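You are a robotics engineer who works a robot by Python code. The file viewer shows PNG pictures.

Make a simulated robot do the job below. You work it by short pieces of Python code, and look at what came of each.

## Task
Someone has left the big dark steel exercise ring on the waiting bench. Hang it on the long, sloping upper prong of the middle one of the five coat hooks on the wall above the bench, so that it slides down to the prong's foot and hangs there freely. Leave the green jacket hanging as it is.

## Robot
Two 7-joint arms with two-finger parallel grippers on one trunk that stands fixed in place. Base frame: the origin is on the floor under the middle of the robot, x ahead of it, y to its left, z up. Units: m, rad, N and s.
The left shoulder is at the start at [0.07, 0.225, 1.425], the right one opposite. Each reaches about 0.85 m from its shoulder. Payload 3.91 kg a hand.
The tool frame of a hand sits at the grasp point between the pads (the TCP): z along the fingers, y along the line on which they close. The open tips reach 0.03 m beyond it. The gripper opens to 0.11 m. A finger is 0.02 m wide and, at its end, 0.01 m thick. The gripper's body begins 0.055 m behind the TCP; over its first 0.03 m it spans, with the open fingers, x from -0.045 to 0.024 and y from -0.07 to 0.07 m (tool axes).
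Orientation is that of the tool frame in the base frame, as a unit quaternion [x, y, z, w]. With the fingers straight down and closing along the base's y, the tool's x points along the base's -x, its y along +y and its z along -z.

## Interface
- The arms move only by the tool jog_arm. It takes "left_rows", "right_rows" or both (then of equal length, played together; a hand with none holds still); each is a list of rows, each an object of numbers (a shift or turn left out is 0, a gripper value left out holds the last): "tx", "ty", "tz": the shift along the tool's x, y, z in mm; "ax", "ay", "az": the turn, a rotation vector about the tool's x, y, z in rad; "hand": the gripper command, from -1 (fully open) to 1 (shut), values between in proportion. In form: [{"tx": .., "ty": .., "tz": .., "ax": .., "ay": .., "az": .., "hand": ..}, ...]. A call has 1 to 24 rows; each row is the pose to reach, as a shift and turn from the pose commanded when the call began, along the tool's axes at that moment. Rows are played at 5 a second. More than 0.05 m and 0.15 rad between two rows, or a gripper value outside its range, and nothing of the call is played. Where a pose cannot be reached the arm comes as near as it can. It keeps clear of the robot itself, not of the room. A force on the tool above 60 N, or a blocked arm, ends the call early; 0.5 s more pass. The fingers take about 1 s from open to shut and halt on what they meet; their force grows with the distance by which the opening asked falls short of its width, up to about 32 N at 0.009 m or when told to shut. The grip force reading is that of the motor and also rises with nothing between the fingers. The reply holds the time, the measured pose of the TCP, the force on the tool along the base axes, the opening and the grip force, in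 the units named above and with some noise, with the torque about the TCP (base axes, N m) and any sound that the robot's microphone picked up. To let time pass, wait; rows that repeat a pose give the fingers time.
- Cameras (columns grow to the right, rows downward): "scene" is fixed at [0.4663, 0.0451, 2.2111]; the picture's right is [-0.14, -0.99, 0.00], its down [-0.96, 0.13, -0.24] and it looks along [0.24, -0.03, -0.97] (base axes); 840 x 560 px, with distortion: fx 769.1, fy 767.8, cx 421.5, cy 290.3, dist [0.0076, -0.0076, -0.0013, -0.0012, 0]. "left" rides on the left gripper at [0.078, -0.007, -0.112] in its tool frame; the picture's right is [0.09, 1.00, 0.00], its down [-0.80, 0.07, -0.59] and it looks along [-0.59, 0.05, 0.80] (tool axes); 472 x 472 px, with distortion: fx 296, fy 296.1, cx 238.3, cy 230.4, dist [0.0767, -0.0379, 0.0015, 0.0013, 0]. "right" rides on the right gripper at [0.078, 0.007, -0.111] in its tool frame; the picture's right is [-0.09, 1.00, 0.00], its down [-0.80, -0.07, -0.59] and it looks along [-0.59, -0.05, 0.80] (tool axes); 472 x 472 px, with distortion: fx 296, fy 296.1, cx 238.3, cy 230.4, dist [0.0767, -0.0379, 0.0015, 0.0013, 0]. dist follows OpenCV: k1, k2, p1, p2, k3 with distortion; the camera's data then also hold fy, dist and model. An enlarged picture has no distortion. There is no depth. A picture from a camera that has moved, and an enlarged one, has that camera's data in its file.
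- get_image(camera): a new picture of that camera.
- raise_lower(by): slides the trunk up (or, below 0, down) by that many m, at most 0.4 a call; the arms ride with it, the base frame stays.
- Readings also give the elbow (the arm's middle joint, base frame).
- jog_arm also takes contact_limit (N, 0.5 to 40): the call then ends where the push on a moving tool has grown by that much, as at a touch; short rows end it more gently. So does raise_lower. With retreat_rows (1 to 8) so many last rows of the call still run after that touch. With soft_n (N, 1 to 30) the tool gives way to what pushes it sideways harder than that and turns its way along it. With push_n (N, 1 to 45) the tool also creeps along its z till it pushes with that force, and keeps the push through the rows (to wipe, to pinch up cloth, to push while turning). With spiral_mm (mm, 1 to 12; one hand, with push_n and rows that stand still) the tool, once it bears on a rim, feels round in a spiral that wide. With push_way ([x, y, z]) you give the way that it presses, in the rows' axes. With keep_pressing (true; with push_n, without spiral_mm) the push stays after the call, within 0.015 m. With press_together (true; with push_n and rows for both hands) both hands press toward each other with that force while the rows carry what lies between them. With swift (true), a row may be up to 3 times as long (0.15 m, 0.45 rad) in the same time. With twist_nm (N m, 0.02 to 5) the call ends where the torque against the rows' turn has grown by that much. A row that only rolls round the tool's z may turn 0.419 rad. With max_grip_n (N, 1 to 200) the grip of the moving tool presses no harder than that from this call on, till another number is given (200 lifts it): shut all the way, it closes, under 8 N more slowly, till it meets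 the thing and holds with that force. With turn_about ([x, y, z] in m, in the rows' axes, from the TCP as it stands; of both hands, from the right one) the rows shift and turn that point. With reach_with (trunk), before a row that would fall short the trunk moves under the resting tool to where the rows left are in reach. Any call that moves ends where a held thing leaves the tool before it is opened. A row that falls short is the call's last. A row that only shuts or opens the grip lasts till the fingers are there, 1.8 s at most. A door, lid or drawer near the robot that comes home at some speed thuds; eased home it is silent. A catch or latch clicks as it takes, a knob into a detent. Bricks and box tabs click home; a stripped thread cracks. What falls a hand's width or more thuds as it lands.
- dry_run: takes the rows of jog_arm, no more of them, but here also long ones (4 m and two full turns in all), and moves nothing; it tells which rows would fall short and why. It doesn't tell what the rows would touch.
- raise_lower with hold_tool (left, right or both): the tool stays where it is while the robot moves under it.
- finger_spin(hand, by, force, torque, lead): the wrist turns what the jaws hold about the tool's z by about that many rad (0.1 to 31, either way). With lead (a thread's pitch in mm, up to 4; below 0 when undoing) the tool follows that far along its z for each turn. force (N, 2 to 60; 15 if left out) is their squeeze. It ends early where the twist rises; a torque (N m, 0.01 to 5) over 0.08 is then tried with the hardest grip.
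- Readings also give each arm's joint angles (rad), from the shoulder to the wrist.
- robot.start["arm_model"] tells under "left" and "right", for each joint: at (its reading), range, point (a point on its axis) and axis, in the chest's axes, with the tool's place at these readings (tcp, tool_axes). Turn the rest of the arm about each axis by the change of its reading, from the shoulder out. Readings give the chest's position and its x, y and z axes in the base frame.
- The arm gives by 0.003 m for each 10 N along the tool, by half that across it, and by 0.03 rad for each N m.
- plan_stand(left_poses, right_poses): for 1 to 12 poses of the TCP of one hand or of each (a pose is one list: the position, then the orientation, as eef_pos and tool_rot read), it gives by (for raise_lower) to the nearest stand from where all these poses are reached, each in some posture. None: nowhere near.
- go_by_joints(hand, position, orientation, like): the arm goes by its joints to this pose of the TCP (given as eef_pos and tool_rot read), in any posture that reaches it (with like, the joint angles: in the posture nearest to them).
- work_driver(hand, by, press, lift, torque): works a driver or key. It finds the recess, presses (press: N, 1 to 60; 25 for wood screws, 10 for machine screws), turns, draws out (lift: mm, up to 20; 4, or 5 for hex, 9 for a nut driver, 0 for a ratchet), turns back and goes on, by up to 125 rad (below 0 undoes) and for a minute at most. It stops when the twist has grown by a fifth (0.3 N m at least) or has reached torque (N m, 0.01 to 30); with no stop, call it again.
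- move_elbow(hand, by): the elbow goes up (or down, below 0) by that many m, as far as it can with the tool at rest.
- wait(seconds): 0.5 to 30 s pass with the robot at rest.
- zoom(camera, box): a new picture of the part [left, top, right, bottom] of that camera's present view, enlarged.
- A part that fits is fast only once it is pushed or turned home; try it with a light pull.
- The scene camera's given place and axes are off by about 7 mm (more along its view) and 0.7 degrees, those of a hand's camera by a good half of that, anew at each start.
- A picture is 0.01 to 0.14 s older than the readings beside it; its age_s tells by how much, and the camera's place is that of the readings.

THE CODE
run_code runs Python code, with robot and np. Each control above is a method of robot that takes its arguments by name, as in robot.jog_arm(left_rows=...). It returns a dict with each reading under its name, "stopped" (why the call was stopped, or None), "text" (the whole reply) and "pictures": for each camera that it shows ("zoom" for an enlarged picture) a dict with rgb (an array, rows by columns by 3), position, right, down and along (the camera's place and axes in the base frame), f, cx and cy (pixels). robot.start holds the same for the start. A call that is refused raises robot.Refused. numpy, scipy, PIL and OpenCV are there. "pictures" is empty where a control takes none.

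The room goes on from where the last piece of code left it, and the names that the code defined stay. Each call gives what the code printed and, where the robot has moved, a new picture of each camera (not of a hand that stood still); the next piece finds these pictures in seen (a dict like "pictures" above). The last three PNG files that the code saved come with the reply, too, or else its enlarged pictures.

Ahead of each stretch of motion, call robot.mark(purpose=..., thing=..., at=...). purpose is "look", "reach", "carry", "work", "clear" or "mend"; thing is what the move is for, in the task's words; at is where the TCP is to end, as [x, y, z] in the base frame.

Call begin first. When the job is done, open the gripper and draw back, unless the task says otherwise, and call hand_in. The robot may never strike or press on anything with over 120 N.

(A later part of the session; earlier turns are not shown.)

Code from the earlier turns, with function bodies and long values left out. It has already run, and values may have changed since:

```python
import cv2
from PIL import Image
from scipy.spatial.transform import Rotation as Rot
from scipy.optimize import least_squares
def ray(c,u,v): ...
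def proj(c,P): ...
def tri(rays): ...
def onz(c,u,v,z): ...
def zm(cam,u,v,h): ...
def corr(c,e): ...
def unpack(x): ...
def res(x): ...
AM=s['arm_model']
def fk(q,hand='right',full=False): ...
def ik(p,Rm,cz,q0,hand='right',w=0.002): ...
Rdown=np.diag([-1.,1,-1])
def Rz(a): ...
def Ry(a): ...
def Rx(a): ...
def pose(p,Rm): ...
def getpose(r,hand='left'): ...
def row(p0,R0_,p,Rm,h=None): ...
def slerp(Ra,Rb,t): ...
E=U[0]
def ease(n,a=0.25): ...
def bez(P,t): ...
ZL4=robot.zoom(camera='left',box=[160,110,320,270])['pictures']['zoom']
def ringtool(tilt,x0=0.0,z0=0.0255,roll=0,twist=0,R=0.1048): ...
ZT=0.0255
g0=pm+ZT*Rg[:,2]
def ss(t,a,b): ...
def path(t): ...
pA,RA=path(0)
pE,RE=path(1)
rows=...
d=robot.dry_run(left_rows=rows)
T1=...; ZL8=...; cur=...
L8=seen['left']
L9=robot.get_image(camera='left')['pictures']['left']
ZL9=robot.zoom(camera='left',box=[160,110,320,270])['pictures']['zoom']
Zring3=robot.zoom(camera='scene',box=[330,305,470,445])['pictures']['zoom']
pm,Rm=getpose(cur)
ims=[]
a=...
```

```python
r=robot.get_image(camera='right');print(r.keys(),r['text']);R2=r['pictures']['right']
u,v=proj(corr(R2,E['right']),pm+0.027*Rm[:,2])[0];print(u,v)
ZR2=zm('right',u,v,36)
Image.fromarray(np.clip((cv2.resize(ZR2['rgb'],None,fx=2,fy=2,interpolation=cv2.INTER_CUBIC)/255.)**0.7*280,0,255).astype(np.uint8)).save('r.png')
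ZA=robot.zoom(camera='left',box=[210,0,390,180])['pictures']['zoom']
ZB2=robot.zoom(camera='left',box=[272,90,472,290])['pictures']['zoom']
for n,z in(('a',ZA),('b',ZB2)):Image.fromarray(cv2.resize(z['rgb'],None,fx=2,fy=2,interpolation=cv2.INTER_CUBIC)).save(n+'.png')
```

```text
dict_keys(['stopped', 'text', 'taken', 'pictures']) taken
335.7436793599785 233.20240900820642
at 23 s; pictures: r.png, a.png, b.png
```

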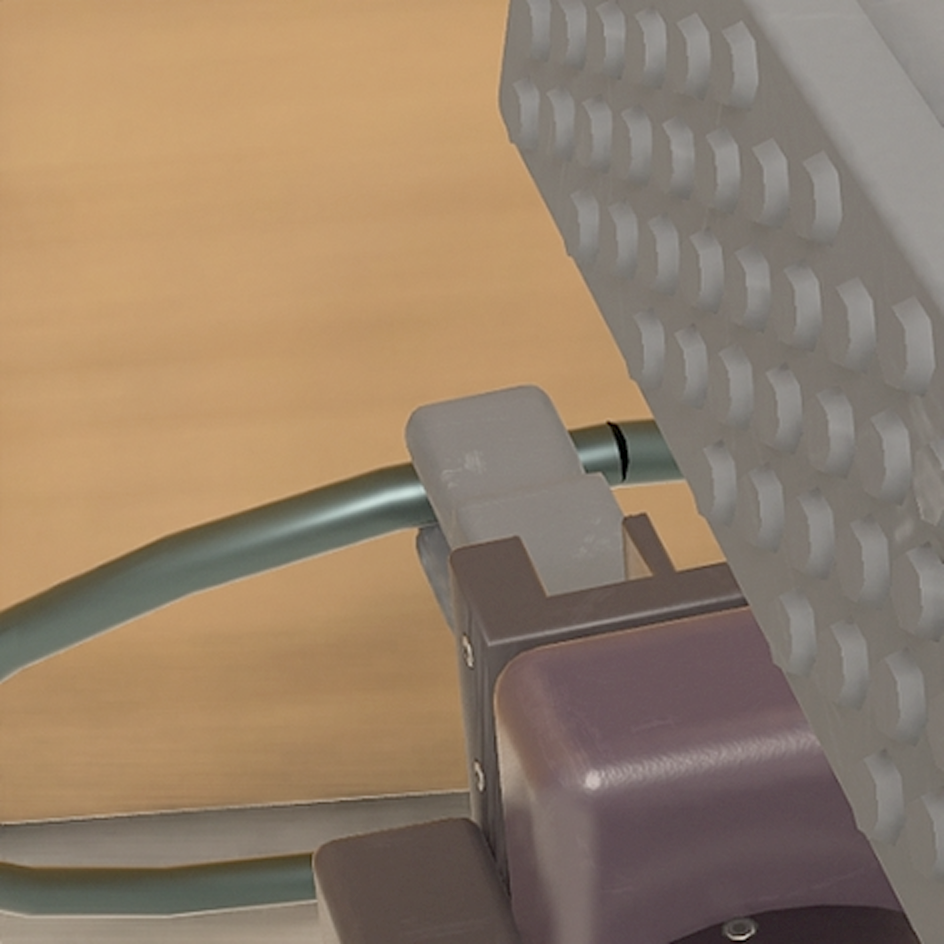

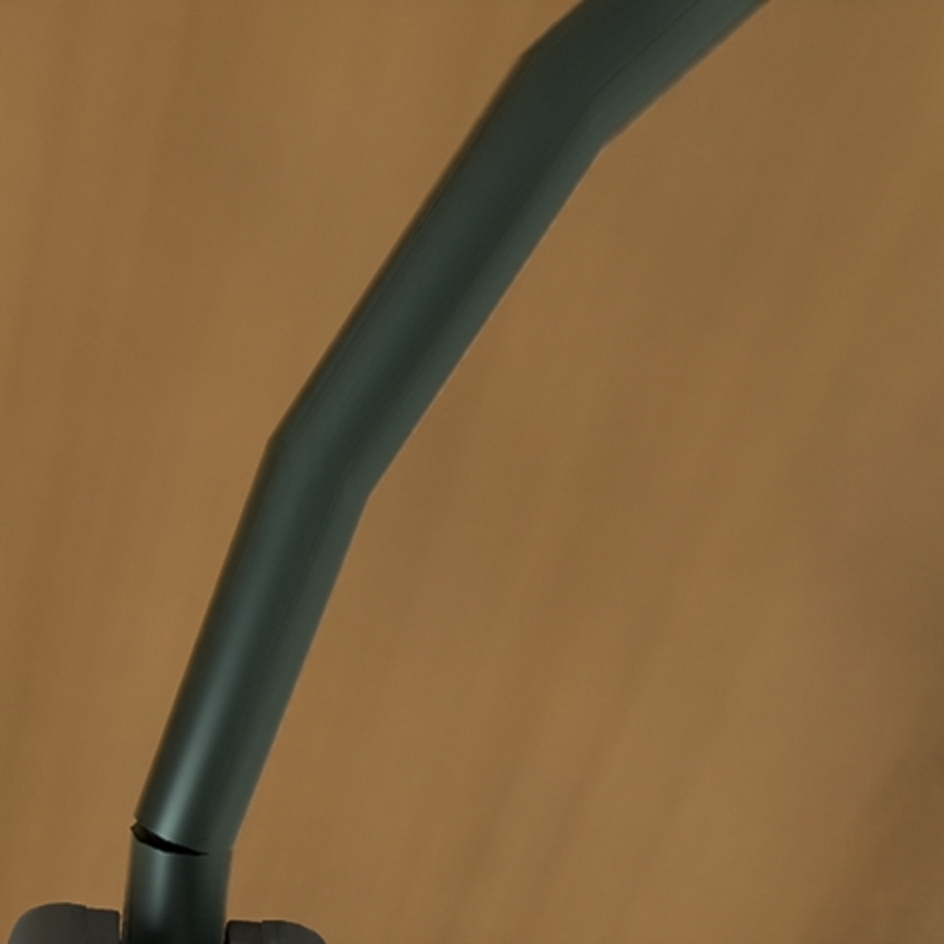

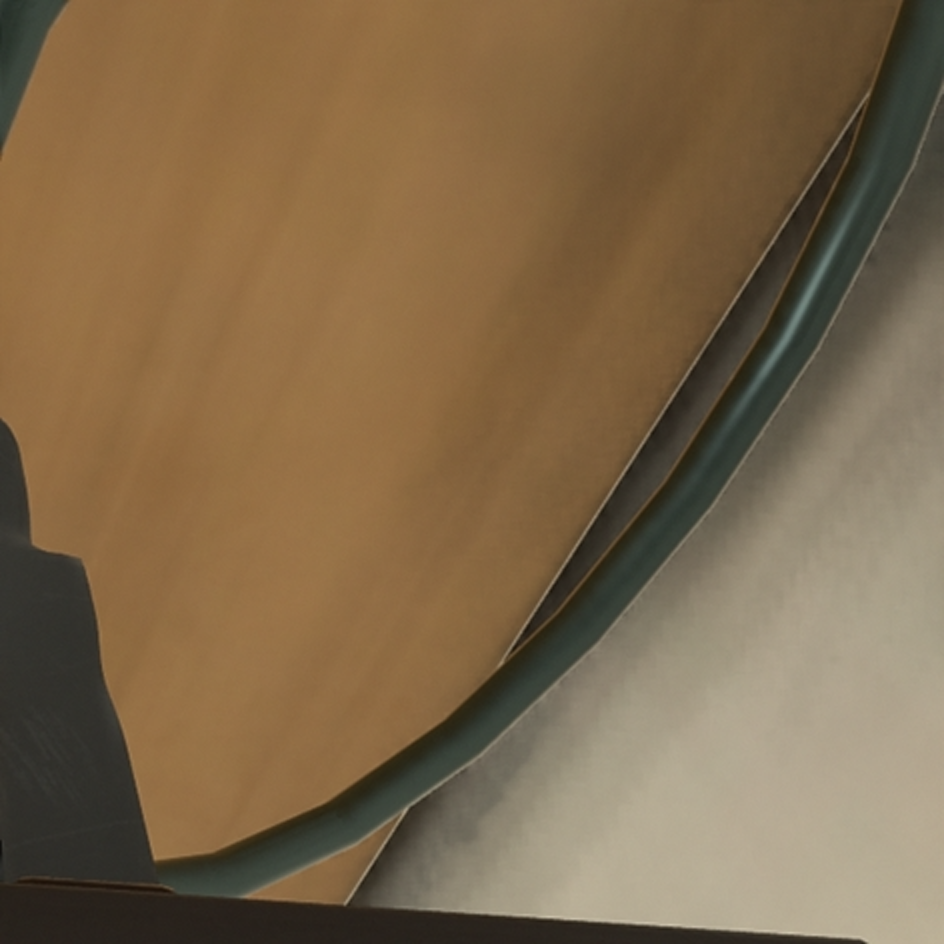

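```python
cR=corr(ZR2,E['right']);cL=corr(ZL9,E['left'])
def pt(c,v,k=1):return proj(c,pm+np.array(v)@Rm.T)*k
for v in[(-.01,.0044,.03),(-.01,.0054,.03),(-.01,-.0144,.03),(.01,-.0144,.03),(.0164,0,.0255),(-.0164,0,.0255),(.0164,0,.0283),(-.0164,0,.0283),(.0177,0,.0255),(-.0151,0,.0255)]:
    print(v,pt(cR,v,2).round(1),(pt(cL,v)*3-[390,300]).round(1))
ob=[(corr(ZA,E['left']),[0,1,2],[(183,835),(320,467),(562,102)]),(corr(ZB2,E['left']),None,[(882,160),(792,341),(686,497),(577,628),(460,741),(343,822)])]
V=ringtool(33);print(pt(ob[1][0],V,2)[7:16].round())
```

```text
(-0.01, 0.0044, 0.03) [[415.1 499.4]] [[381.3 534.9]]
(-0.01, 0.0054, 0.03) [[415.6 504.6]] [[397.1 536.2]]
(-0.01, -0.0144, 0.03) [[406.1 399.1]] [[ 81.8 510.7]]
(0.01, -0.0144, 0.03) [[543.3 371.6]] [[ 95.2 214. ]]
(0.0164, 0, 0.0255) [[601.  458.1]] [[353.8 163.7]]
(-0.0164, 0, 0.0255) [[377.5 502.1]] [[301.8 653.7]]
(0.0164, 0, 0.0283) [[595.4 447.3]] [[353.5 143.4]]
(-0.0164, 0, 0.0283) [[372.8 491.3]] [[302.3 629.2]]
(0.0177, 0, 0.0255) [[609.9 456.3]] [[356.1 141.5]]
(-0.0151, 0, 0.0255) [[386.3 500.4]] [[303.7 636.5]]
[[ 982. -238.]
 [ 944.  -33.]
 [ 874.  162.]
 [ 784.  340.]
 [ 681.  496.]
 [ 571.  631.]
 [ 454.  742.]
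 [ 334.  828.]
 [ 212.  884.]]
at 23 s; pictures: none, as the robot has not moved
```

```python
cmdp,cmdR=path(T1)
TIL=33.0;GT=np.array([0.003,0,0.028])
Rb=np.array([[0,1,0],[1,0,0],[0,0,-1.]]).T
def toolR(al,be,ro):return Rz(al)@Ry(be)@Rb@Rz(ro)@Rx(-TIL)
Rr=cmdR@Rx(TIL);al0=np.degrees(np.arctan2(Rr[1,1],Rr[0,1]));be0=np.degrees(np.arcsin(-Rr[2,1]))
print(al0,be0,Rot.from_matrix(toolR(al0,be0,0).T@cmdR).as_rotvec())
print((toolR(-180,90,-20)@Rx(TIL)).round(2))
g1=cmdp+cmdR@GT
def mk(P,bemid=55):
    def f(t):
        g=bez([g1]+P,t)
        be=be0+(bemid-be0)*np.sin(np.pi/2*min(1,t/0.35))+(90-bemid)*ss(t,.45,1)
        x=np.clip(t,0,1);k=0.2;a=(x*x/(2*k) if x<k else x-k/2)/(1-k/2)
        Rm=toolR(al0+(-180-al0)*a,be,-20*ss(t,0.2,1))
        return g-Rm@GT,Rm
    return f
RF=toolR(-180,90,-20)
fin=[np.array(g)-RF@GT-[0,0,.65] for g in([.715,.034,1.67],[.815,.034,1.675],[.815,.034,1.605],[.72,.055,1.66])]
for P in([[0.58,0.06,0.66],[0.58,0.07,0.70],[0.68,0.04,0.78]],[[0.59,0.06,0.66],[0.62,0.07,0.70],[0.69,0.04,0.76]]):
    f=mk(P);q=np.array(cur['left_joint angles']);tot=0;Rp=cmdR
    for t in np.linspace(0,1,13):
        p,R_=f(t);q,e=ik(p,R_,0.7747,q,'left');J=fk(q,'left',True)[2]+[0.008,0,.7747]
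        V=p+ringtool(TIL,.003,.028)@R_.T;tot+=Rot.from_matrix(Rp.T@R_).magnitude();Rp=R_
        print(round(t,2),p.round(3),q.round(2),round(e,4),'j5',J[4].round(2),'cam',(p+R_@[.1,0,-.111]).round(2),'low',V[:,2].min().round(3),'ymax',V[:,1].max().round(2),'load',(-(R_@Rx(TIL))[2,2]).round(2),round(tot,2))
    for p in fin:
        q,e=ik(p,RF,0.7747,q,'left');print(p.round(3),q.round(2),round(e,4))
    rows=[row(cmdp,cmdR,*f(t)) for t in np.linspace(0,1,21)[1:]]+[row(cmdp,cmdR,p,RF) for p in fin]
    print(robot.dry_run(left_rows=rows)['text'])
```

```text
8.762806168298521 31.49942588012873 [-0.     -0.004  -0.0026]
[[ 0.   -0.    1.  ]
 [-0.94 -0.34  0.  ]
 [ 0.34 -0.94 -0.  ]]
0.0 [0.638 0.05  0.614] [ 1.99 -0.16 -2.39  0.72 -1.26  0.9   1.01] 0.0 j5 [0.59 0.01 0.85] cam [0.62 0.15 0.73] low 0.478 ymax 0.17 load 0.85 0.0
0.08 [0.628 0.052 0.632] [ 2.01 -0.22 -2.57  0.67 -1.28  1.19  0.89] 0.0126 j5 [0.59 0.01 0.85] cam [0.63 0.15 0.74] low 0.471 ymax 0.17 load 0.77 0.17
0.17 [0.621 0.053 0.648] [ 2.06 -0.21 -2.57  0.76 -1.33  1.25  0.67] 0.0396 j5 [0.58 0.01 0.86] cam [0.66 0.15 0.76] low 0.468 ymax 0.15 load 0.68 0.4
0.25 [0.614 0.052 0.663] [ 2.1  -0.24 -2.57  0.8  -1.47  1.23  0.29] 0.0624 j5 [ 0.57 -0.01  0.86] cam [0.69 0.13 0.77] low 0.472 ymax 0.13 load 0.61 0.7
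0.33 [0.607 0.05  0.677] [ 2.17 -0.27 -2.57  0.88 -1.47  1.17  0.05] 0.0687 j5 [ 0.55 -0.03  0.87] cam [0.7  0.1  0.78] low 0.482 ymax 0.11 load 0.57 1.0
0.42 [0.601 0.049 0.692] [ 2.23 -0.31 -2.57  0.91 -1.47  1.1  -0.19] 0.0578 j5 [ 0.53 -0.05  0.88] cam [0.7  0.07 0.8 ] low 0.496 ymax 0.09 load 0.57 1.28
0.5 [0.598 0.048 0.706] [ 2.27 -0.35 -2.57  0.92 -1.47  1.02 -0.42] 0.041 j5 [ 0.52 -0.06  0.89] cam [0.7  0.04 0.82] low 0.509 ymax 0.07 load 0.56 1.56
0.58 [0.598 0.047 0.72 ] [ 2.3  -0.39 -2.57  0.93 -1.47  0.93 -0.65] 0.0251 j5 [ 0.5  -0.08  0.9 ] cam [ 0.68 -0.    0.83] low 0.515 ymax 0.06 load 0.49 1.86
0.67 [0.6   0.045 0.733] [ 2.33 -0.4  -2.5   0.95 -1.47  0.74 -0.85] 0.0044 j5 [ 0.49 -0.1   0.9 ] cam [ 0.66 -0.04  0.84] low 0.52 ymax 0.07 load 0.38 2.17
0.75 [0.606 0.045 0.746] [ 2.47 -0.28 -2.39  1.25 -1.29  0.48 -0.83] 0.0 j5 [ 0.45 -0.07  0.91] cam [ 0.63 -0.06  0.85] low 0.529 ymax 0.09 load 0.27 2.49
0.83 [0.616 0.046 0.76 ] [ 2.57 -0.13 -2.35  1.52 -1.08  0.21 -0.88] 0.0 j5 [ 0.42 -0.03  0.92] cam [ 0.6  -0.06  0.86] low 0.543 ymax 0.1 load 0.14 2.81
0.92 [0.633 0.047 0.775] [ 2.63  0.03 -2.39  1.69 -0.82 -0.02 -1.07] 0.0 j5 [0.41 0.03 0.92] cam [ 0.57 -0.05  0.87] low 0.559 ymax 0.11 load 0.04 3.13
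1.0 [0.657 0.048 0.793] [ 2.63  0.2  -2.47  1.71 -0.49 -0.05 -1.41] 0.0 j5 [0.44 0.1  0.93] cam [ 0.56 -0.03  0.88] low 0.579 ymax 0.11 load 0.0 3.44
[0.692 0.042 1.033] [ 2.7  -0.03 -2.55  0.95 -0.52  0.66 -1.52] 0.0001
[0.792 0.042 1.038] [ 2.27 -0.21 -2.57  0.22 -0.6   0.82 -1.77] 0.0287
[0.792 0.042 0.968] [ 2.21 -0.21 -2.53  0.27 -0.63  0.74 -1.79] 0.0
[0.697 0.063 1.023] [ 2.63  0.07 -2.35  0.94 -0.73  0.55 -1.75] 0.0
left hand would fall short: row 1, 2, 3, 4, 5, 6, 7, 8, 9, 10, 11, 12, 13, 14, 15, 16, 17, 18, 19, 20, 21, 22, 23, 24 (row 1: joint 3 at its end (1 is at the shoulder); short by 0.004 m and 0.035 rad; another posture of the arm reaches the last pose; with reach_with the robot looks for a place from which the rows are in reach)
0.0 [0.638 0.05  0.614] [ 1.99 -0.16 -2.39  0.72 -1.26  0.9   1.01] 0.0 j5 [0.59 0.01 0.85] cam [0.62 0.15 0.73] low 0.478 ymax 0.17 load 0.85 0.0
0.08 [0.631 0.052 0.632] [ 2.01 -0.22 -2.57  0.66 -1.28  1.19  0.89] 0.0144 j5 [0.59 0.01 0.85] cam [0.64 0.15 0.74] low 0.471 ymax 0.17 load 0.77 0.17
0.17 [0.627 0.053 0.648] [ 2.06 -0.21 -2.57  0.75 -1.32  1.24  0.67] 0.0435 j5 [0.58 0.01 0.86] cam [0.66 0.15 0.76] low 0.468 ymax 0.15 load 0.68 0.4
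0.25 [0.624 0.052 0.662] [ 2.09 -0.24 -2.57  0.77 -1.47  1.22  0.28] 0.0685 j5 [ 0.57 -0.01  0.86] cam [0.7  0.13 0.77] low 0.471 ymax 0.13 load 0.61 0.7
0.33 [0.62  0.05  0.677] [ 2.15 -0.27 -2.57  0.84 -1.47  1.15  0.04] 0.0765 j5 [ 0.55 -0.02  0.87] cam [0.71 0.1  0.78] low 0.481 ymax 0.11 load 0.57 1.0
0.42 [0.618 0.049 0.691] [ 2.19 -0.31 -2.57  0.87 -1.47  1.07 -0.2 ] 0.0669 j5 [ 0.54 -0.04  0.88] cam [0.72 0.07 0.8 ] low 0.495 ymax 0.09 load 0.57 1.28
0.5 [0.618 0.048 0.704] [ 2.22 -0.34 -2.57  0.86 -1.47  0.99 -0.45] 0.0509 j5 [ 0.53 -0.06  0.89] cam [0.72 0.04 0.82] low 0.507 ymax 0.07 load 0.56 1.56
0.58 [0.62  0.047 0.716] [ 2.25 -0.38 -2.57  0.86 -1.47  0.88 -0.68] 0.0351 j5 [ 0.52 -0.08  0.89] cam [ 0.71 -0.    0.83] low 0.511 ymax 0.06 load 0.49 1.86
0.67 [0.623 0.045 0.727] [ 2.26 -0.4  -2.52  0.86 -1.47  0.7  -0.89] 0.0118 j5 [ 0.51 -0.09  0.9 ] cam [ 0.68 -0.04  0.84] low 0.514 ymax 0.07 load 0.38 2.17
0.75 [0.629 0.045 0.738] [ 2.39 -0.31 -2.42  1.13 -1.29  0.47 -0.88] 0.0 j5 [ 0.47 -0.08  0.9 ] cam [ 0.65 -0.06  0.84] low 0.521 ymax 0.09 load 0.27 2.49
0.83 [0.637 0.046 0.748] [ 2.5  -0.14 -2.37  1.44 -1.08  0.19 -0.91] 0.0 j5 [ 0.44 -0.03  0.91] cam [ 0.62 -0.06  0.85] low 0.531 ymax 0.1 load 0.14 2.81
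0.92 [0.649 0.047 0.76 ] [ 2.56  0.02 -2.41  1.64 -0.81 -0.05 -1.09] 0.0 j5 [0.43 0.03 0.91] cam [ 0.59 -0.05  0.85] low 0.544 ymax 0.11 load 0.04 3.13
1.0 [0.667 0.048 0.773] [ 2.58  0.19 -2.49  1.69 -0.47 -0.08 -1.41] 0.0 j5 [0.45 0.1  0.91] cam [ 0.57 -0.03  0.86] low 0.559 ymax 0.11 load 0.0 3.44
[0.692 0.042 1.033] [ 2.7  -0.03 -2.55  0.95 -0.52  0.67 -1.52] 0.0
[0.792 0.042 1.038] [ 2.27 -0.21 -2.57  0.22 -0.6   0.82 -1.77] 0.0287
[0.792 0.042 0.968] [ 2.21 -0.21 -2.53  0.27 -0.63  0.74 -1.79] 0.0
[0.697 0.063 1.023] [ 2.63  0.07 -2.35  0.94 -0.73  0.55 -1.75] 0.0
left hand would fall short: row 1, 2, 3, 4, 5, 6, 7, 8, 9, 10, 11, 12, 13, 14, 15, 16, 17, 18, 19, 20, 21, 22, 23, 24 (row 1: joint 3 at its end (1 is at the shoulder); short by 0.004 m and 0.035 rad; another posture of the arm reaches the last pose; with reach_with the robot looks for a place from which the rows are in reach)
at 23 s; pictures: scene
```

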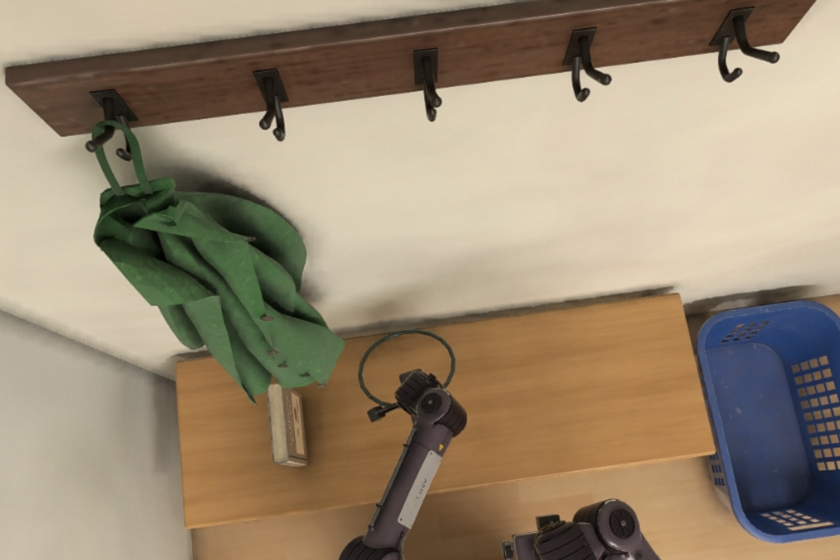

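```python
import time
m=AM['left'];AX=np.array(m['axis']);AX/=np.linalg.norm(AX,axis=1)[:,None];PT=np.array(m['point']);AT=np.array(m['at']);RG=np.array(m['range'])
def fkv(Q,cz=.7747):
    n=len(Q);R=np.tile(np.eye(3),(n,1,1));t=np.zeros((n,3));J=[]
    for i in range(7):
        J.append(R@PT[i]+t)
        Ri=Rot.from_rotvec(AX[i]*(Q[:,i]-AT[i])[:,None]).as_matrix()
        t=np.einsum('nij,nj->ni',R,PT[i]-Ri@PT[i])+t;R=R@Ri
    o=np.array([.008,0,cz])
    return R@np.array(m['tcp'])+t+o,R@np.array(m['tool_axes']).T,np.stack(J,1)+o
RV=ringtool(TIL,.003,.028);NV=Rx(TIL)[:,2]
q0,_=ik(cmdp,cmdR,.7747,np.array(cur['left_joint angles']),'left')
gE=np.array([.68,.04,.78]);qE,e=ik(gE-RF@GT,RF,.7747,np.array([2.63,.2,-2.4,1.71,-.49,-.05,-1.41]),'left');print(qE,e)
N=16
def cost(x,lim):
    Q=np.vstack([q0,x.reshape(-1,7)]);p,R,J=fkv(Q)
    V=p[:,None]+np.einsum('nij,kj->nki',R,RV);load=-(R@NV)[:,2]
    prof=np.maximum(lim,0.855-0.055*np.arange(N+1))
    dR=Rot.from_matrix(R[1:]@R[:-1].transpose(0,2,1)).as_rotvec()
    h=lambda a:np.maximum(a,0).ravel()
    return np.r_[.5*np.diff(Q,axis=0).ravel(),1.5*np.diff(Q,2,axis=0).ravel(),dR.ravel(),3*np.diff(dR,axis=0).ravel(),5*np.diff(p,axis=0).ravel(),30*np.diff(p,2,axis=0).ravel(),
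      20*h(load-prof),100*h(.475-V[:,:,2].min(1)),50*h(V[:,:,1].max(1)-.2),50*h(p[:,1]-.11),50*h(.53-p[:,0]),10*h(Q-RG[:,1]+.13),10*h(RG[:,0]+.13-Q),100*(p[-1]-(gE-RF@GT)),20*Rot.from_matrix(R[-1]@RF.T).as_rotvec()]
for lim in(.72,.62):
    t0=time.time()
    so=least_squares(cost,np.linspace(q0,qE,N+1)[1:].ravel(),args=(lim,),max_nfev=80)
    Q=np.vstack([q0,so.x.reshape(-1,7)]);p,R,J=fkv(Q);print(lim,so.cost,time.time()-t0)
    for i in range(N+1):
        print(p[i].round(3),Q[i].round(2),'z',R[i][:,2].round(2),'load',round(-(R[i]@NV)[2],2),'low',(p[i]+RV@R[i].T)[:,2].min().round(3),'cam',(p[i]+R[i]@[.1,0,-.111]).round(2))
    print('tot',Rot.from_matrix(R[1:]@R[:-1].transpose(0,2,1)).magnitude().sum())
    print(robot.dry_run(left_rows=[row(cmdp,cmdR,a,b) for a,b in zip(p[1:],R[1:])])['text'])
    globals()['Q%d'%int(lim*100)]=Q
```

```text
[ 2.6148  0.2203 -2.4535  1.7043 -0.51   -0.0525 -1.422 ] 5.184641743255426e-07
0.72 0.6580369478690242 0.9031083583831787
[0.638 0.05  0.614] [ 1.99 -0.15 -2.38  0.73 -1.26  0.9   1.02] z [ 0.03  0.   -1.  ] load 0.85 low 0.478 cam [0.62 0.15 0.72]
[0.611 0.053 0.628] [ 2.05 -0.13 -2.4   0.81 -1.3   1.02  0.86] z [-0.07 -0.03 -1.  ] load 0.8 low 0.475 cam [0.62 0.16 0.74]
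[0.586 0.056 0.64 ] [ 2.1  -0.11 -2.42  0.88 -1.32  1.12  0.7 ] z [-0.15 -0.04 -0.99] load 0.75 low 0.475 cam [0.62 0.16 0.74]
[0.565 0.059 0.65 ] [ 2.16 -0.11 -2.44  0.96 -1.34  1.16  0.54] z [-0.2  -0.02 -0.98] load 0.72 low 0.479 cam [0.62 0.16 0.75]
[0.551 0.061 0.66 ] [ 2.22 -0.11 -2.44  1.05 -1.34  1.16  0.4 ] z [-0.2   0.03 -0.98] load 0.72 low 0.488 cam [0.62 0.15 0.76]
[0.541 0.062 0.669] [ 2.28 -0.12 -2.44  1.12 -1.33  1.13  0.26] z [-0.16  0.1  -0.98] load 0.72 low 0.498 cam [0.62 0.13 0.78]
[0.538 0.063 0.679] [ 2.33 -0.13 -2.43  1.19 -1.32  1.07  0.13] z [-0.1   0.16 -0.98] load 0.72 low 0.508 cam [0.62 0.11 0.79]
[0.539 0.063 0.689] [ 2.39 -0.14 -2.41  1.25 -1.29  0.99  0.  ] z [-0.01  0.22 -0.98] load 0.71 low 0.517 cam [0.63 0.09 0.81]
[0.545 0.063 0.7  ] [ 2.44 -0.13 -2.39  1.32 -1.25  0.89 -0.12] z [ 0.1   0.26 -0.96] load 0.69 low 0.525 cam [0.63 0.06 0.82]
[0.553 0.063 0.711] [ 2.49 -0.11 -2.37  1.39 -1.2   0.78 -0.25] z [ 0.22  0.28 -0.94] load 0.65 low 0.532 cam [0.63 0.04 0.84]
[0.564 0.062 0.723] [ 2.53 -0.09 -2.36  1.45 -1.14  0.66 -0.37] z [ 0.34  0.27 -0.9 ] load 0.59 low 0.537 cam [0.62 0.02 0.85]
[0.578 0.06  0.734] [ 2.57 -0.05 -2.35  1.52 -1.07  0.53 -0.51] z [ 0.46  0.24 -0.86] load 0.52 low 0.541 cam [ 0.61 -0.    0.87]
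[0.592 0.058 0.746] [ 2.6  -0.01 -2.35  1.57 -0.99  0.41 -0.66] z [ 0.57  0.19 -0.8 ] load 0.43 low 0.546 cam [ 0.6  -0.02  0.87]
[0.608 0.056 0.758] [ 2.62  0.04 -2.36  1.62 -0.9   0.28 -0.82] z [ 0.66  0.12 -0.74] load 0.33 low 0.552 cam [ 0.59 -0.03  0.88]
[0.624 0.053 0.77 ] [ 2.62  0.1  -2.38  1.66 -0.8   0.15 -1.  ] z [ 0.74  0.03 -0.67] load 0.23 low 0.559 cam [ 0.58 -0.03  0.89]
[0.64  0.051 0.782] [ 2.62  0.17 -2.41  1.69 -0.67  0.04 -1.21] z [ 0.8  -0.08 -0.6 ] load 0.12 low 0.568 cam [ 0.57 -0.03  0.89]
[0.656 0.048 0.793] [ 2.6   0.23 -2.44  1.7  -0.53 -0.06 -1.43] z [ 0.84 -0.19 -0.51] load 0.0 low 0.579 cam [ 0.56 -0.03  0.88]
tot 3.3210630325849486
every row is in reach
0.62 0.7166196514513232 1.3786687850952148
[0.638 0.05  0.614] [ 1.99 -0.15 -2.38  0.73 -1.26  0.9   1.02] z [ 0.03  0.   -1.  ] load 0.85 low 0.478 cam [0.62 0.15 0.72]
[0.603 0.058 0.624] [ 2.08 -0.17 -2.43  0.88 -1.32  0.94  0.76] z [-0.03  0.11 -0.99] load 0.81 low 0.475 cam [0.62 0.14 0.74]
[0.574 0.064 0.635] [ 2.18 -0.19 -2.44  1.03 -1.34  0.93  0.54] z [-0.03  0.22 -0.97] load 0.75 low 0.475 cam [0.62 0.13 0.76]
[0.554 0.069 0.646] [ 2.27 -0.2  -2.44  1.18 -1.34  0.88  0.37] z [ 0.01  0.32 -0.95] load 0.69 low 0.475 cam [0.62 0.11 0.78]
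[0.542 0.072 0.657] [ 2.34 -0.21 -2.42  1.29 -1.32  0.83  0.23] z [ 0.07  0.38 -0.92] load 0.63 low 0.477 cam [0.61 0.09 0.79]
[0.535 0.073 0.668] [ 2.41 -0.2  -2.4   1.39 -1.3   0.76  0.1 ] z [ 0.15  0.42 -0.89] load 0.58 low 0.482 cam [0.61 0.06 0.8 ]
[0.534 0.074 0.68 ] [ 2.47 -0.19 -2.38  1.47 -1.27  0.69 -0.02] z [ 0.24  0.44 -0.87] load 0.53 low 0.488 cam [0.6  0.04 0.81]
[0.538 0.074 0.691] [ 2.52 -0.17 -2.36  1.54 -1.23  0.61 -0.13] z [ 0.32  0.44 -0.84] load 0.48 low 0.495 cam [0.59 0.03 0.82]
[0.544 0.073 0.702] [ 2.56 -0.14 -2.35  1.59 -1.19  0.52 -0.25] z [ 0.41  0.41 -0.81] load 0.44 low 0.502 cam [0.59 0.01 0.83]
[0.554 0.071 0.714] [ 2.59 -0.11 -2.35  1.64 -1.14  0.44 -0.37] z [ 0.5   0.37 -0.78] load 0.39 low 0.511 cam [ 0.58 -0.    0.84]
[0.565 0.069 0.725] [ 2.62 -0.07 -2.35  1.68 -1.08  0.35 -0.49] z [ 0.58  0.32 -0.75] load 0.35 low 0.519 cam [ 0.58 -0.01  0.85]
[0.579 0.066 0.737] [ 2.64 -0.03 -2.35  1.71 -1.01  0.27 -0.62] z [ 0.64  0.25 -0.72] load 0.3 low 0.528 cam [ 0.58 -0.02  0.86]
[0.593 0.063 0.748] [ 2.65  0.02 -2.37  1.72 -0.93  0.19 -0.76] z [ 0.7   0.18 -0.69] load 0.25 low 0.537 cam [ 0.57 -0.03  0.86]
[0.608 0.059 0.76 ] [ 2.65  0.07 -2.38  1.73 -0.85  0.11 -0.92] z [ 0.75  0.09 -0.65] load 0.19 low 0.547 cam [ 0.57 -0.03  0.87]
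[0.624 0.056 0.771] [ 2.64  0.12 -2.4   1.73 -0.75  0.04 -1.08] z [ 0.79  0.   -0.61] load 0.13 low 0.557 cam [ 0.57 -0.03  0.88]
[0.64  0.052 0.782] [ 2.63  0.18 -2.42  1.72 -0.64 -0.02 -1.25] z [ 0.82 -0.09 -0.56] load 0.07 low 0.567 cam [ 0.56 -0.03  0.88]
[0.656 0.048 0.793] [ 2.6   0.23 -2.44  1.7  -0.53 -0.06 -1.43] z [ 0.84 -0.19 -0.51] load 0.0 low 0.579 cam [ 0.56 -0.03  0.88]
tot 3.186756937920202
every row is in reach
at 23 s; pictures: scene
```

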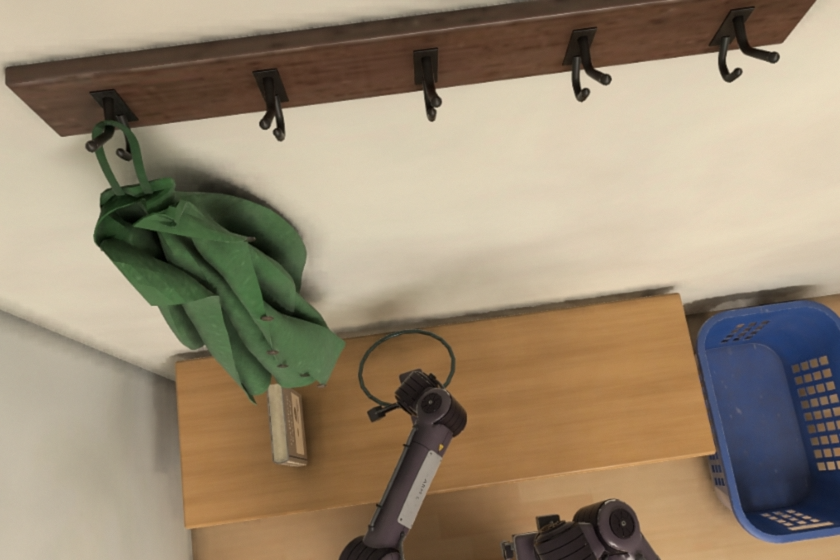

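```python
from scipy.interpolate import CubicSpline
p,R,J=fkv(Q62);sa=np.r_[0,np.cumsum(Rot.from_matrix(R[1:]@R[:-1].transpose(0,2,1)).magnitude())]
cs=CubicSpline(sa,Q62)
steps=np.r_[.025,.055,.085,.11,.13,[.146]*17,.10,.045];print(steps.sum(),len(steps))
p,R,J=fkv(cs(np.cumsum(steps)))
R=Rot.from_matrix(R).as_matrix()
rows=[row(cmdp,cmdR,a,b) for a,b in zip(p,R)]
d=robot.dry_run(left_rows=rows);print(d['text'])
if 'every row' in d['text']:
    cur=robot.jog_arm(left_rows=rows);print(cur['text']);cmdp,cmdR=p[-1],R[-1];print(cmdp,Rot.from_matrix(cmdR).as_quat())
    ZL10=robot.zoom(camera='left',box=[160,110,320,270])['pictures']['zoom']
    a=np.hstack([np.array(Image.fromarray(x['rgb']).crop((130,100,350,400)).resize((660,900),Image.LANCZOS)) for x in(ZL9,ZL10)])
    Image.fromarray(np.clip((a/255.)**0.6*300,0,255).astype(np.uint8)).save('cmp.png')
```

```text
3.032 24
every row is in reach
time_s: 28.1
left_eef_pos: [0.6394, 0.053, 0.7806]
left_tool_rot: [0.724, -0.505, 0.411, -0.227]
left_force: [0.9, 0.5, -1.5]
left_ft_torque: [0.04, 0.0, 0.03]
left_width: 0.0088
left_gripper_force: 31.9
left_joint angles: [2.466, 0.325, -2.178, 1.7, -0.866, -0.136, -1.405]
left_elbow: [0.2591, 0.3036, 0.9962]
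right_eef_pos: [0.3565, -0.1168, 0.9439]
right_tool_rot: [0.0, 1.0, 0.002, -0.002]
right_force: [0.1, 0.0, -0.6]
right_ft_torque: [0.03, 0.02, -0.06]
right_width: 0.1099
right_gripper_force: 0.0
right_joint angles: [2.969, 0.396, -2.496, 1.536, 1.285, 2.007, -1.255]
right_elbow: [0.1333, -0.3299, 1.0491]
left joints allow a turn about the tool's z of: [1.745, -4.712]
trunk travel left (down, up): [-0.27, 0.67]
chest position: [0.0029, 0.0007, 0.7755]
chest axes: [[1.0, 0.0, -0.004], [0.0, 1.0, 0.0], [0.004, 0.0, 1.0]]
[0.6402 0.0519 0.7821] [ 0.7246 -0.5065  0.4099 -0.2246]
at 28 s; pictures: scene, left, cmp.png
```

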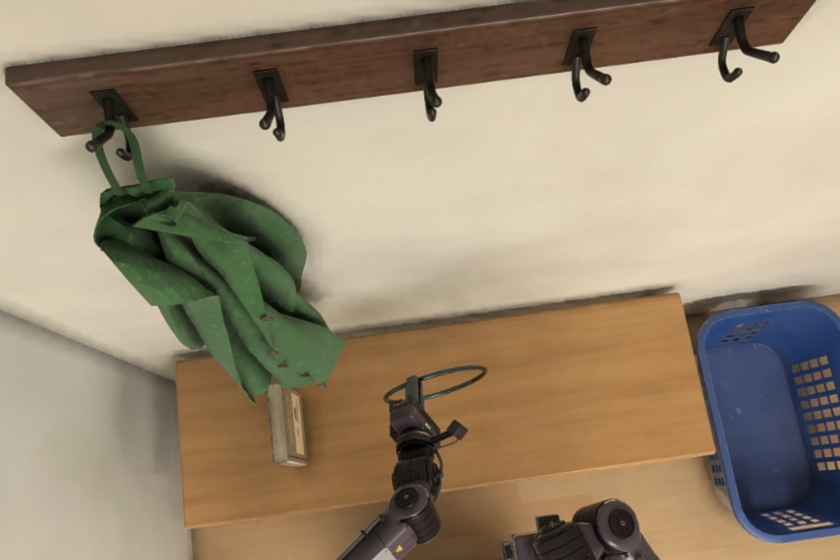

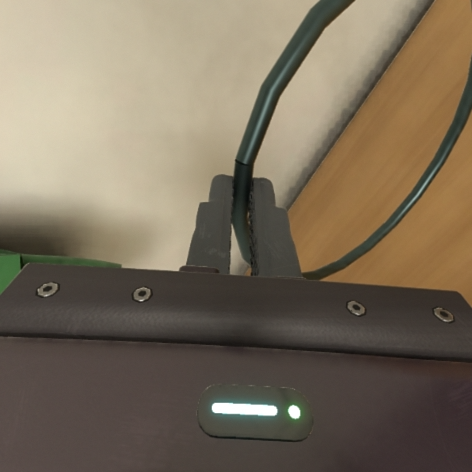

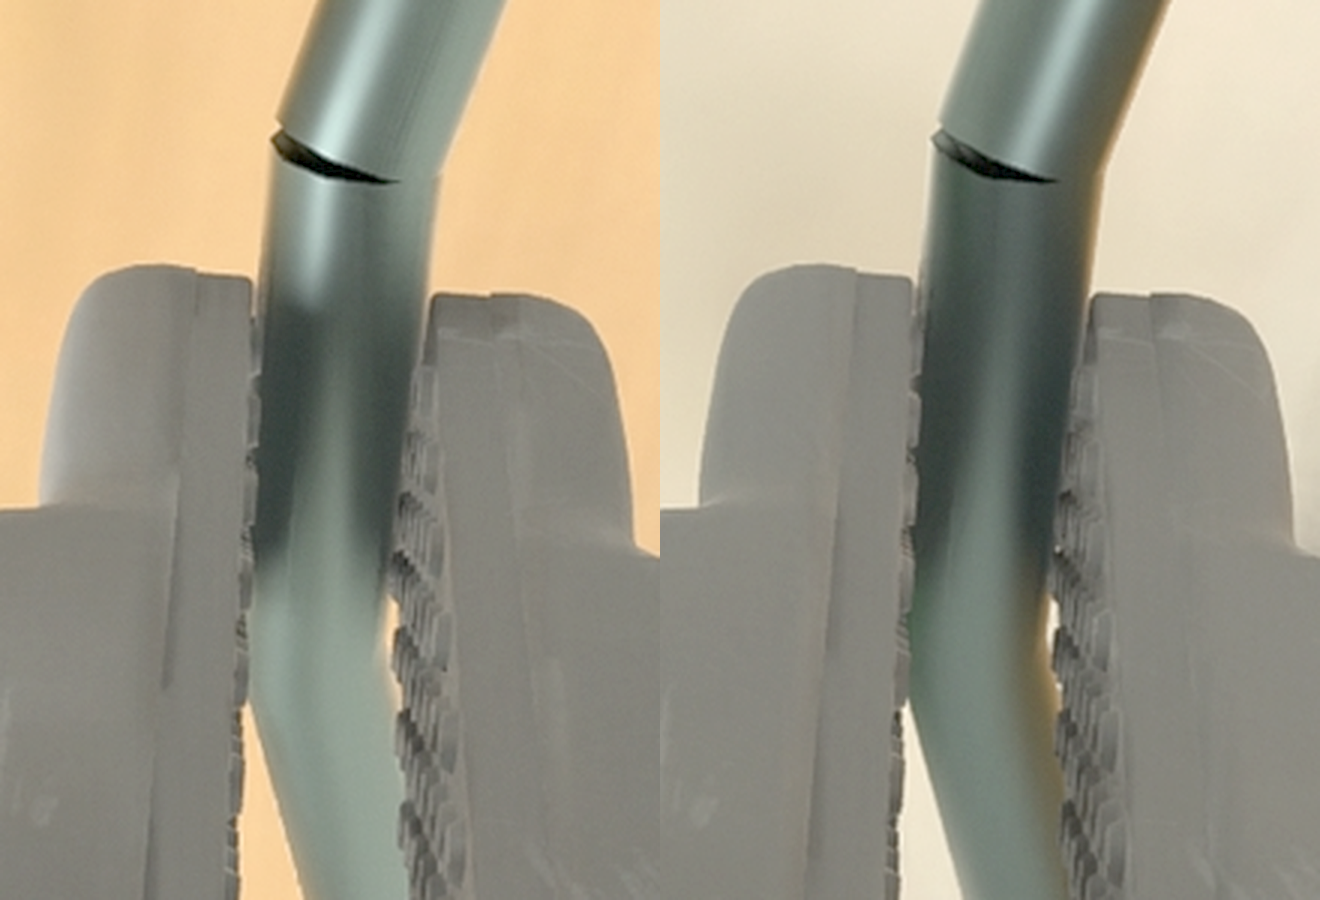

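```python
robot.mark(purpose='carry',thing='dark steel exercise ring',at=[0.79,0.04,1.62])
r=robot.raise_lower(by=0.335);print(r['stopped'],r['left_width'])
if r['stopped'] is None:
    r=robot.raise_lower(by=0.33)
cur=r;print(r['text'])
ZL11=robot.zoom(camera='left',box=[160,110,320,270])['pictures']['zoom']
a=np.hstack([np.array(Image.fromarray(x['rgb']).crop((130,100,350,400)).resize((660,900),Image.LANCZOS)) for x in(ZL9,ZL11)])
Image.fromarray(np.clip((a/255.)**0.6*300,0,255).astype(np.uint8)).save('cmp.png')
```

```text
None 0.0088
time_s: 37.2
left_eef_pos: [0.6404, 0.0532, 1.4463]
left_tool_rot: [0.723, -0.508, 0.41, -0.226]
left_force: [-0.2, -0.6, -0.9]
left_ft_torque: [0.04, 0.03, 0.04]
left_width: 0.0088
left_gripper_force: 32.2
left_joint angles: [2.47, 0.33, -2.176, 1.705, -0.862, -0.131, -1.41]
left_elbow: [0.2604, 0.3075, 1.6592]
right_eef_pos: [0.3567, -0.1187, 1.6069]
right_tool_rot: [0.0, 1.0, 0.002, -0.002]
right_force: [-0.2, -0.6, -0.3]
right_ft_torque: [-0.03, -0.01, -0.01]
right_width: 0.1099
right_gripper_force: 0.0
right_joint angles: [2.972, 0.398, -2.492, 1.541, 1.281, 2.007, -1.253]
right_elbow: [0.1329, -0.3315, 1.7122]
trunk travel left (down, up): [-0.935, 0.005]
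chest position: [0.0053, -0.0008, 1.4389]
chest axes: [[1.0, 0.0, -0.0039], [0.0, 1.0, 0.0004], [0.0039, -0.0004, 1.0]]
at 37 s; pictures: scene, right, left, cmp.png
```

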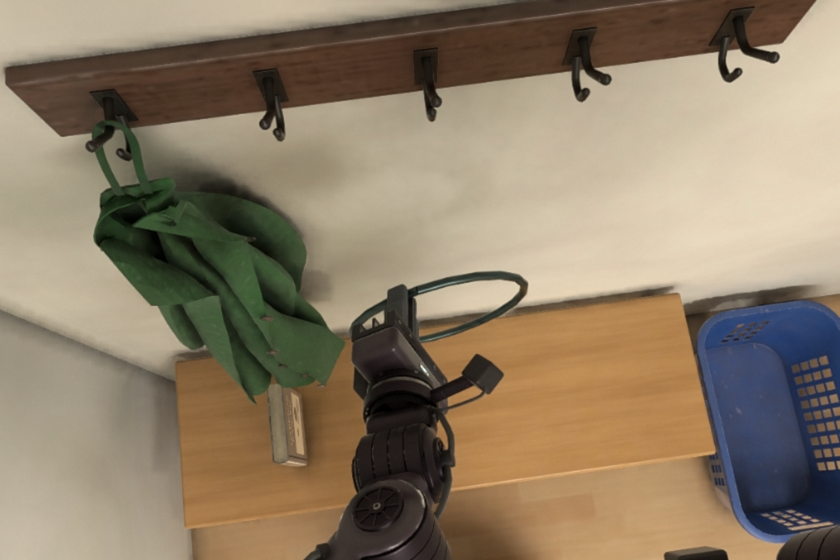

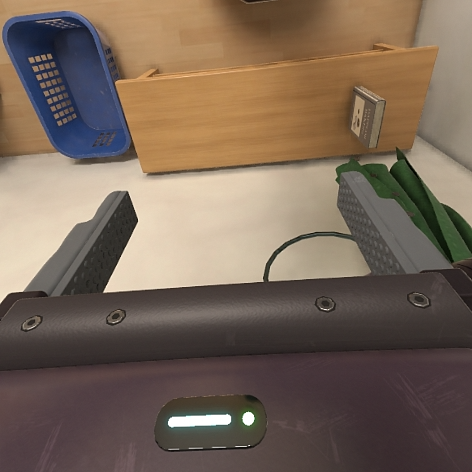

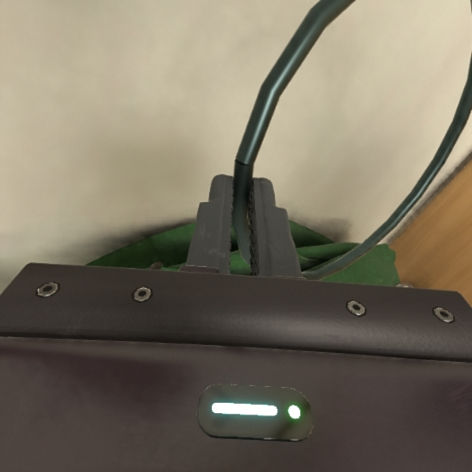

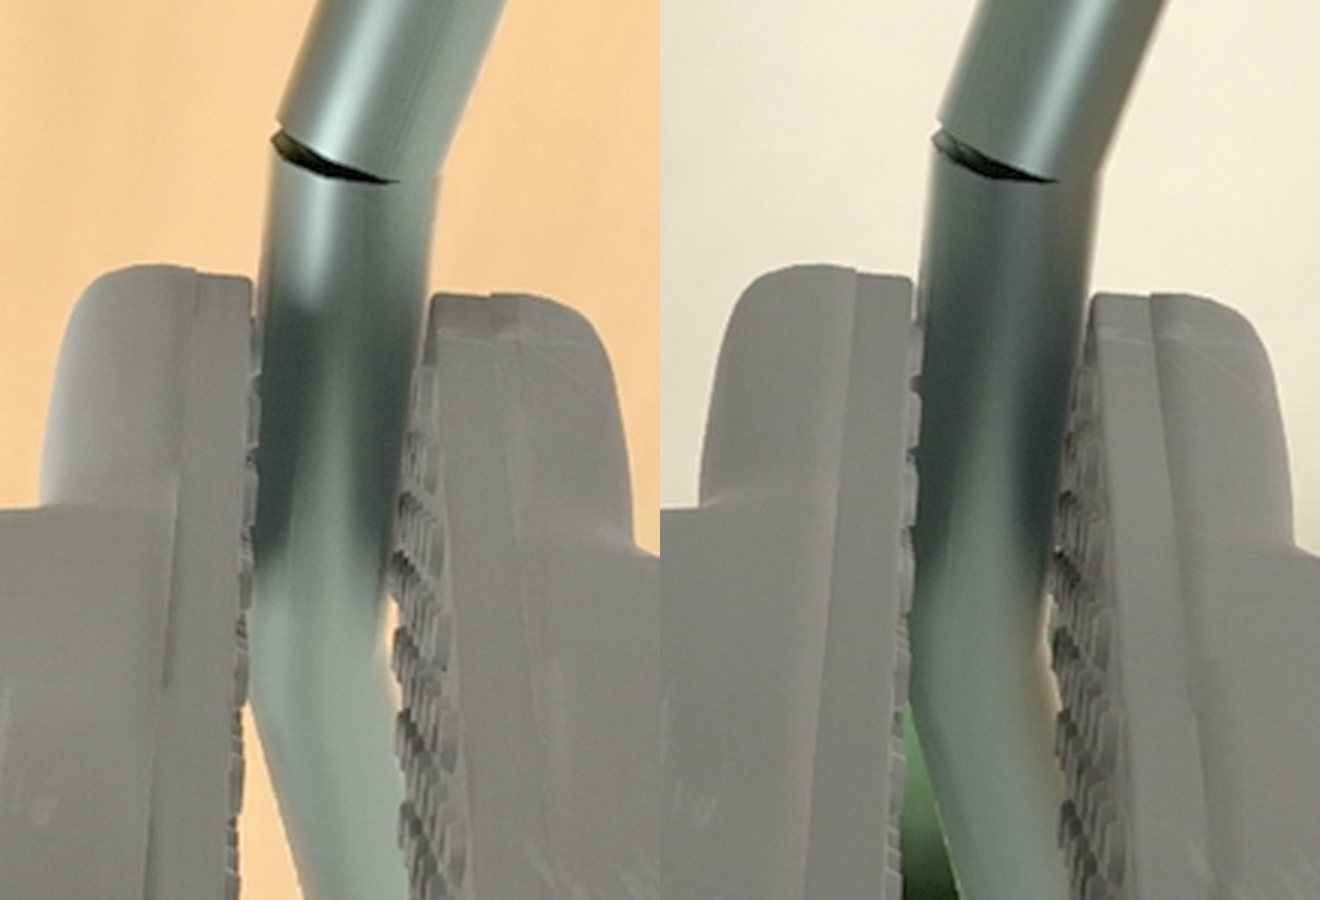

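```python
pm,Rm=getpose(cur);cmdp=pm.copy()
CT=RV.mean(0)
def hang(T,de=0,ro=-20):
    R_=toolR(-180,90+de,ro);n=R_@NV;up=np.array([0,0,1.])-n*n[2];up/=np.linalg.norm(up)
    return np.array(T)-0.1042*up-R_@CT,R_
for de in(0,4,8,12):
    W=[hang([.725,-.002,1.675],de),hang([.788,-.002,1.68],de),hang([.812,-.002,1.645],de/2),hang([.818,-.002,1.615],0)]
    print(de,(W[1][0]+RV@W[1][1].T)[:,0].max().round(3),robot.dry_run(left_rows=[row(cmdp,cmdR,*w) for w in W])['text'])
    q=np.array(cur['left_joint angles'])
    for w in W:
        q,e=ik(*w,1.439,q,'left');print('   ',w[0].round(3),q.round(2),round(e,4))
```

```text
0 0.788 left hand would fall short: row 2, 3 (row 2: joint 3 at its end (1 is at the shoulder); short by 0.006 m and 0.0 rad; another posture of the arm reaches the last pose; with reach_with the robot looks for a place from which the rows are in reach)
    [0.702 0.041 1.681] [ 2.58  0.03 -2.31  0.88 -0.77  0.53 -1.76] 0.0001
    [0.765 0.041 1.686] [ 2.29 -0.22 -2.57  0.25 -0.66  0.84 -1.79] 0.0041
    [0.789 0.041 1.651] [ 2.21 -0.22 -2.57  0.22 -0.62  0.79 -1.78] 0.0045
    [0.795 0.041 1.621] [ 2.21 -0.19 -2.48  0.32 -0.65  0.68 -1.83] 0.0
4 0.803 every row is in reach
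    [0.701 0.041 1.68 ] [ 2.59  0.09 -2.24  0.98 -0.77  0.38 -1.77] 0.0
    [0.764 0.041 1.685] [ 2.38 -0.13 -2.47  0.49 -0.63  0.65 -1.76] 0.0001
    [0.788 0.041 1.651] [ 2.27 -0.19 -2.57  0.35 -0.56  0.72 -1.72] 0.0
    [0.795 0.041 1.621] [ 2.25 -0.17 -2.54  0.4  -0.57  0.68 -1.72] 0.0
8 0.817 every row is in reach
    [0.701 0.041 1.678] [ 2.59  0.14 -2.21  1.08 -0.75  0.26 -1.77] 0.0
    [0.764 0.041 1.683] [ 2.41 -0.05 -2.34  0.64 -0.66  0.45 -1.83] 0.0
    [0.788 0.041 1.65 ] [ 2.29 -0.14 -2.45  0.43 -0.62  0.59 -1.8 ] 0.0
    [0.795 0.041 1.621] [ 2.23 -0.17 -2.51  0.37 -0.61  0.68 -1.77] 0.0
12 0.831 every row is in reach
    [0.701 0.041 1.676] [ 2.59  0.18 -2.2   1.16 -0.72  0.15 -1.76] 0.0
    [0.764 0.041 1.681] [ 2.43  0.01 -2.28  0.76 -0.64  0.3  -1.84] 0.0
    [0.788 0.041 1.649] [ 2.31 -0.1  -2.37  0.52 -0.64  0.48 -1.84] 0.0
    [0.795 0.041 1.621] [ 2.23 -0.18 -2.5   0.36 -0.61  0.68 -1.78] 0.0
at 37 s; pictures: scene
```

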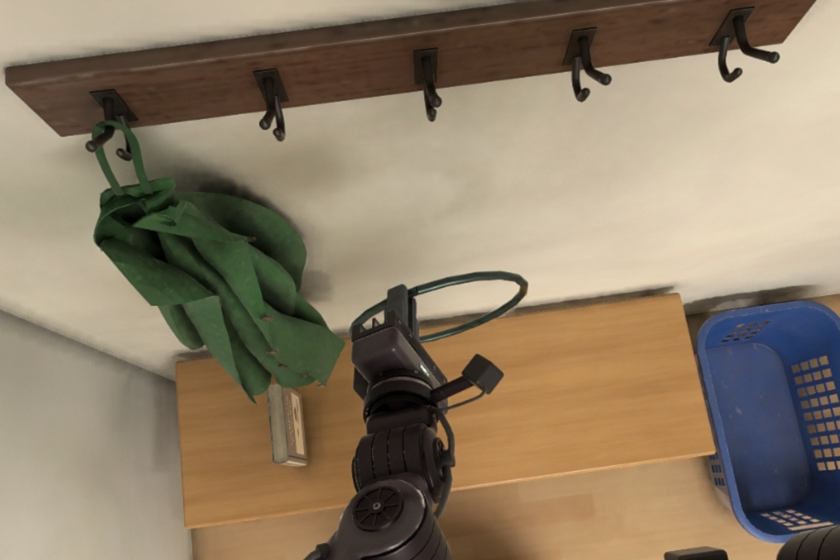

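```python
pE,RE=hang([.722,-.002,1.675],6)
P=[cmdp,[0.655,0.046,1.66],pE]
rows=[row(cmdp,cmdR,bez(P,t),slerp(cmdR,RE,t)) for t in ease(13,.3)]
d=robot.dry_run(left_rows=rows);print(d['text'])
if 'every row' in d['text']:
    cur=robot.jog_arm(left_rows=rows);print(cur['text']);cmdp,cmdR=pE,RE;print(cmdp,Rot.from_matrix(cmdR).as_quat())
    L12=robot.get_image(camera='left')['pictures']['left']
    u,v=proj(corr(L12,E['left']),[.80,0,1.61])[0];print(u,v)
    ZL12=zm('left',u,v,80)
    ZS12=robot.zoom(camera='scene',box=[280,30,580,230])['pictures']['zoom']
    Image.fromarray(cv2.resize(ZL12['rgb'],None,fx=2,fy=2,interpolation=cv2.INTER_CUBIC)).save('a.png')
    Image.fromarray(ZS12['rgb']).save('b.png')
```

```text
every row is in reach
time_s: 40.9
left_eef_pos: [0.6966, 0.0407, 1.6785]
left_tool_rot: [0.648, -0.539, 0.474, -0.255]
left_force: [-0.3, 0.2, -0.8]
left_ft_torque: [0.05, 0.06, -0.01]
left_width: 0.0088
left_gripper_force: 31.6
left_joint angles: [2.58, 0.15, -2.143, 1.054, -0.831, 0.264, -1.817]
left_elbow: [0.2393, 0.2523, 1.6849]
right_eef_pos: [0.3565, -0.1189, 1.6074]
right_tool_rot: [0.0, 1.0, 0.002, -0.002]
right_force: [0.6, 0.0, 0.3]
right_ft_torque: [-0.02, -0.01, 0.03]
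right_width: 0.1099
right_gripper_force: 0.1
right_joint angles: [2.972, 0.4, -2.494, 1.543, 1.281, 2.007, -1.253]
right_elbow: [0.1335, -0.3307, 1.7149]
left joints allow a turn about the tool's z of: [1.396, -6.283]
trunk travel left (down, up): [-0.935, 0.005]
chest position: [0.0053, -0.0009, 1.4394]
chest axes: [[1.0, 0.0, -0.0039], [0.0, 1.0, 0.0004], [0.0039, -0.0004, 1.0]]
[0.698  0.0414 1.6789] [ 0.6466 -0.5409  0.4747 -0.253 ]
272.14863149096215 120.024639066576
at 41 s; pictures: scene, left, a.png, b.png
```

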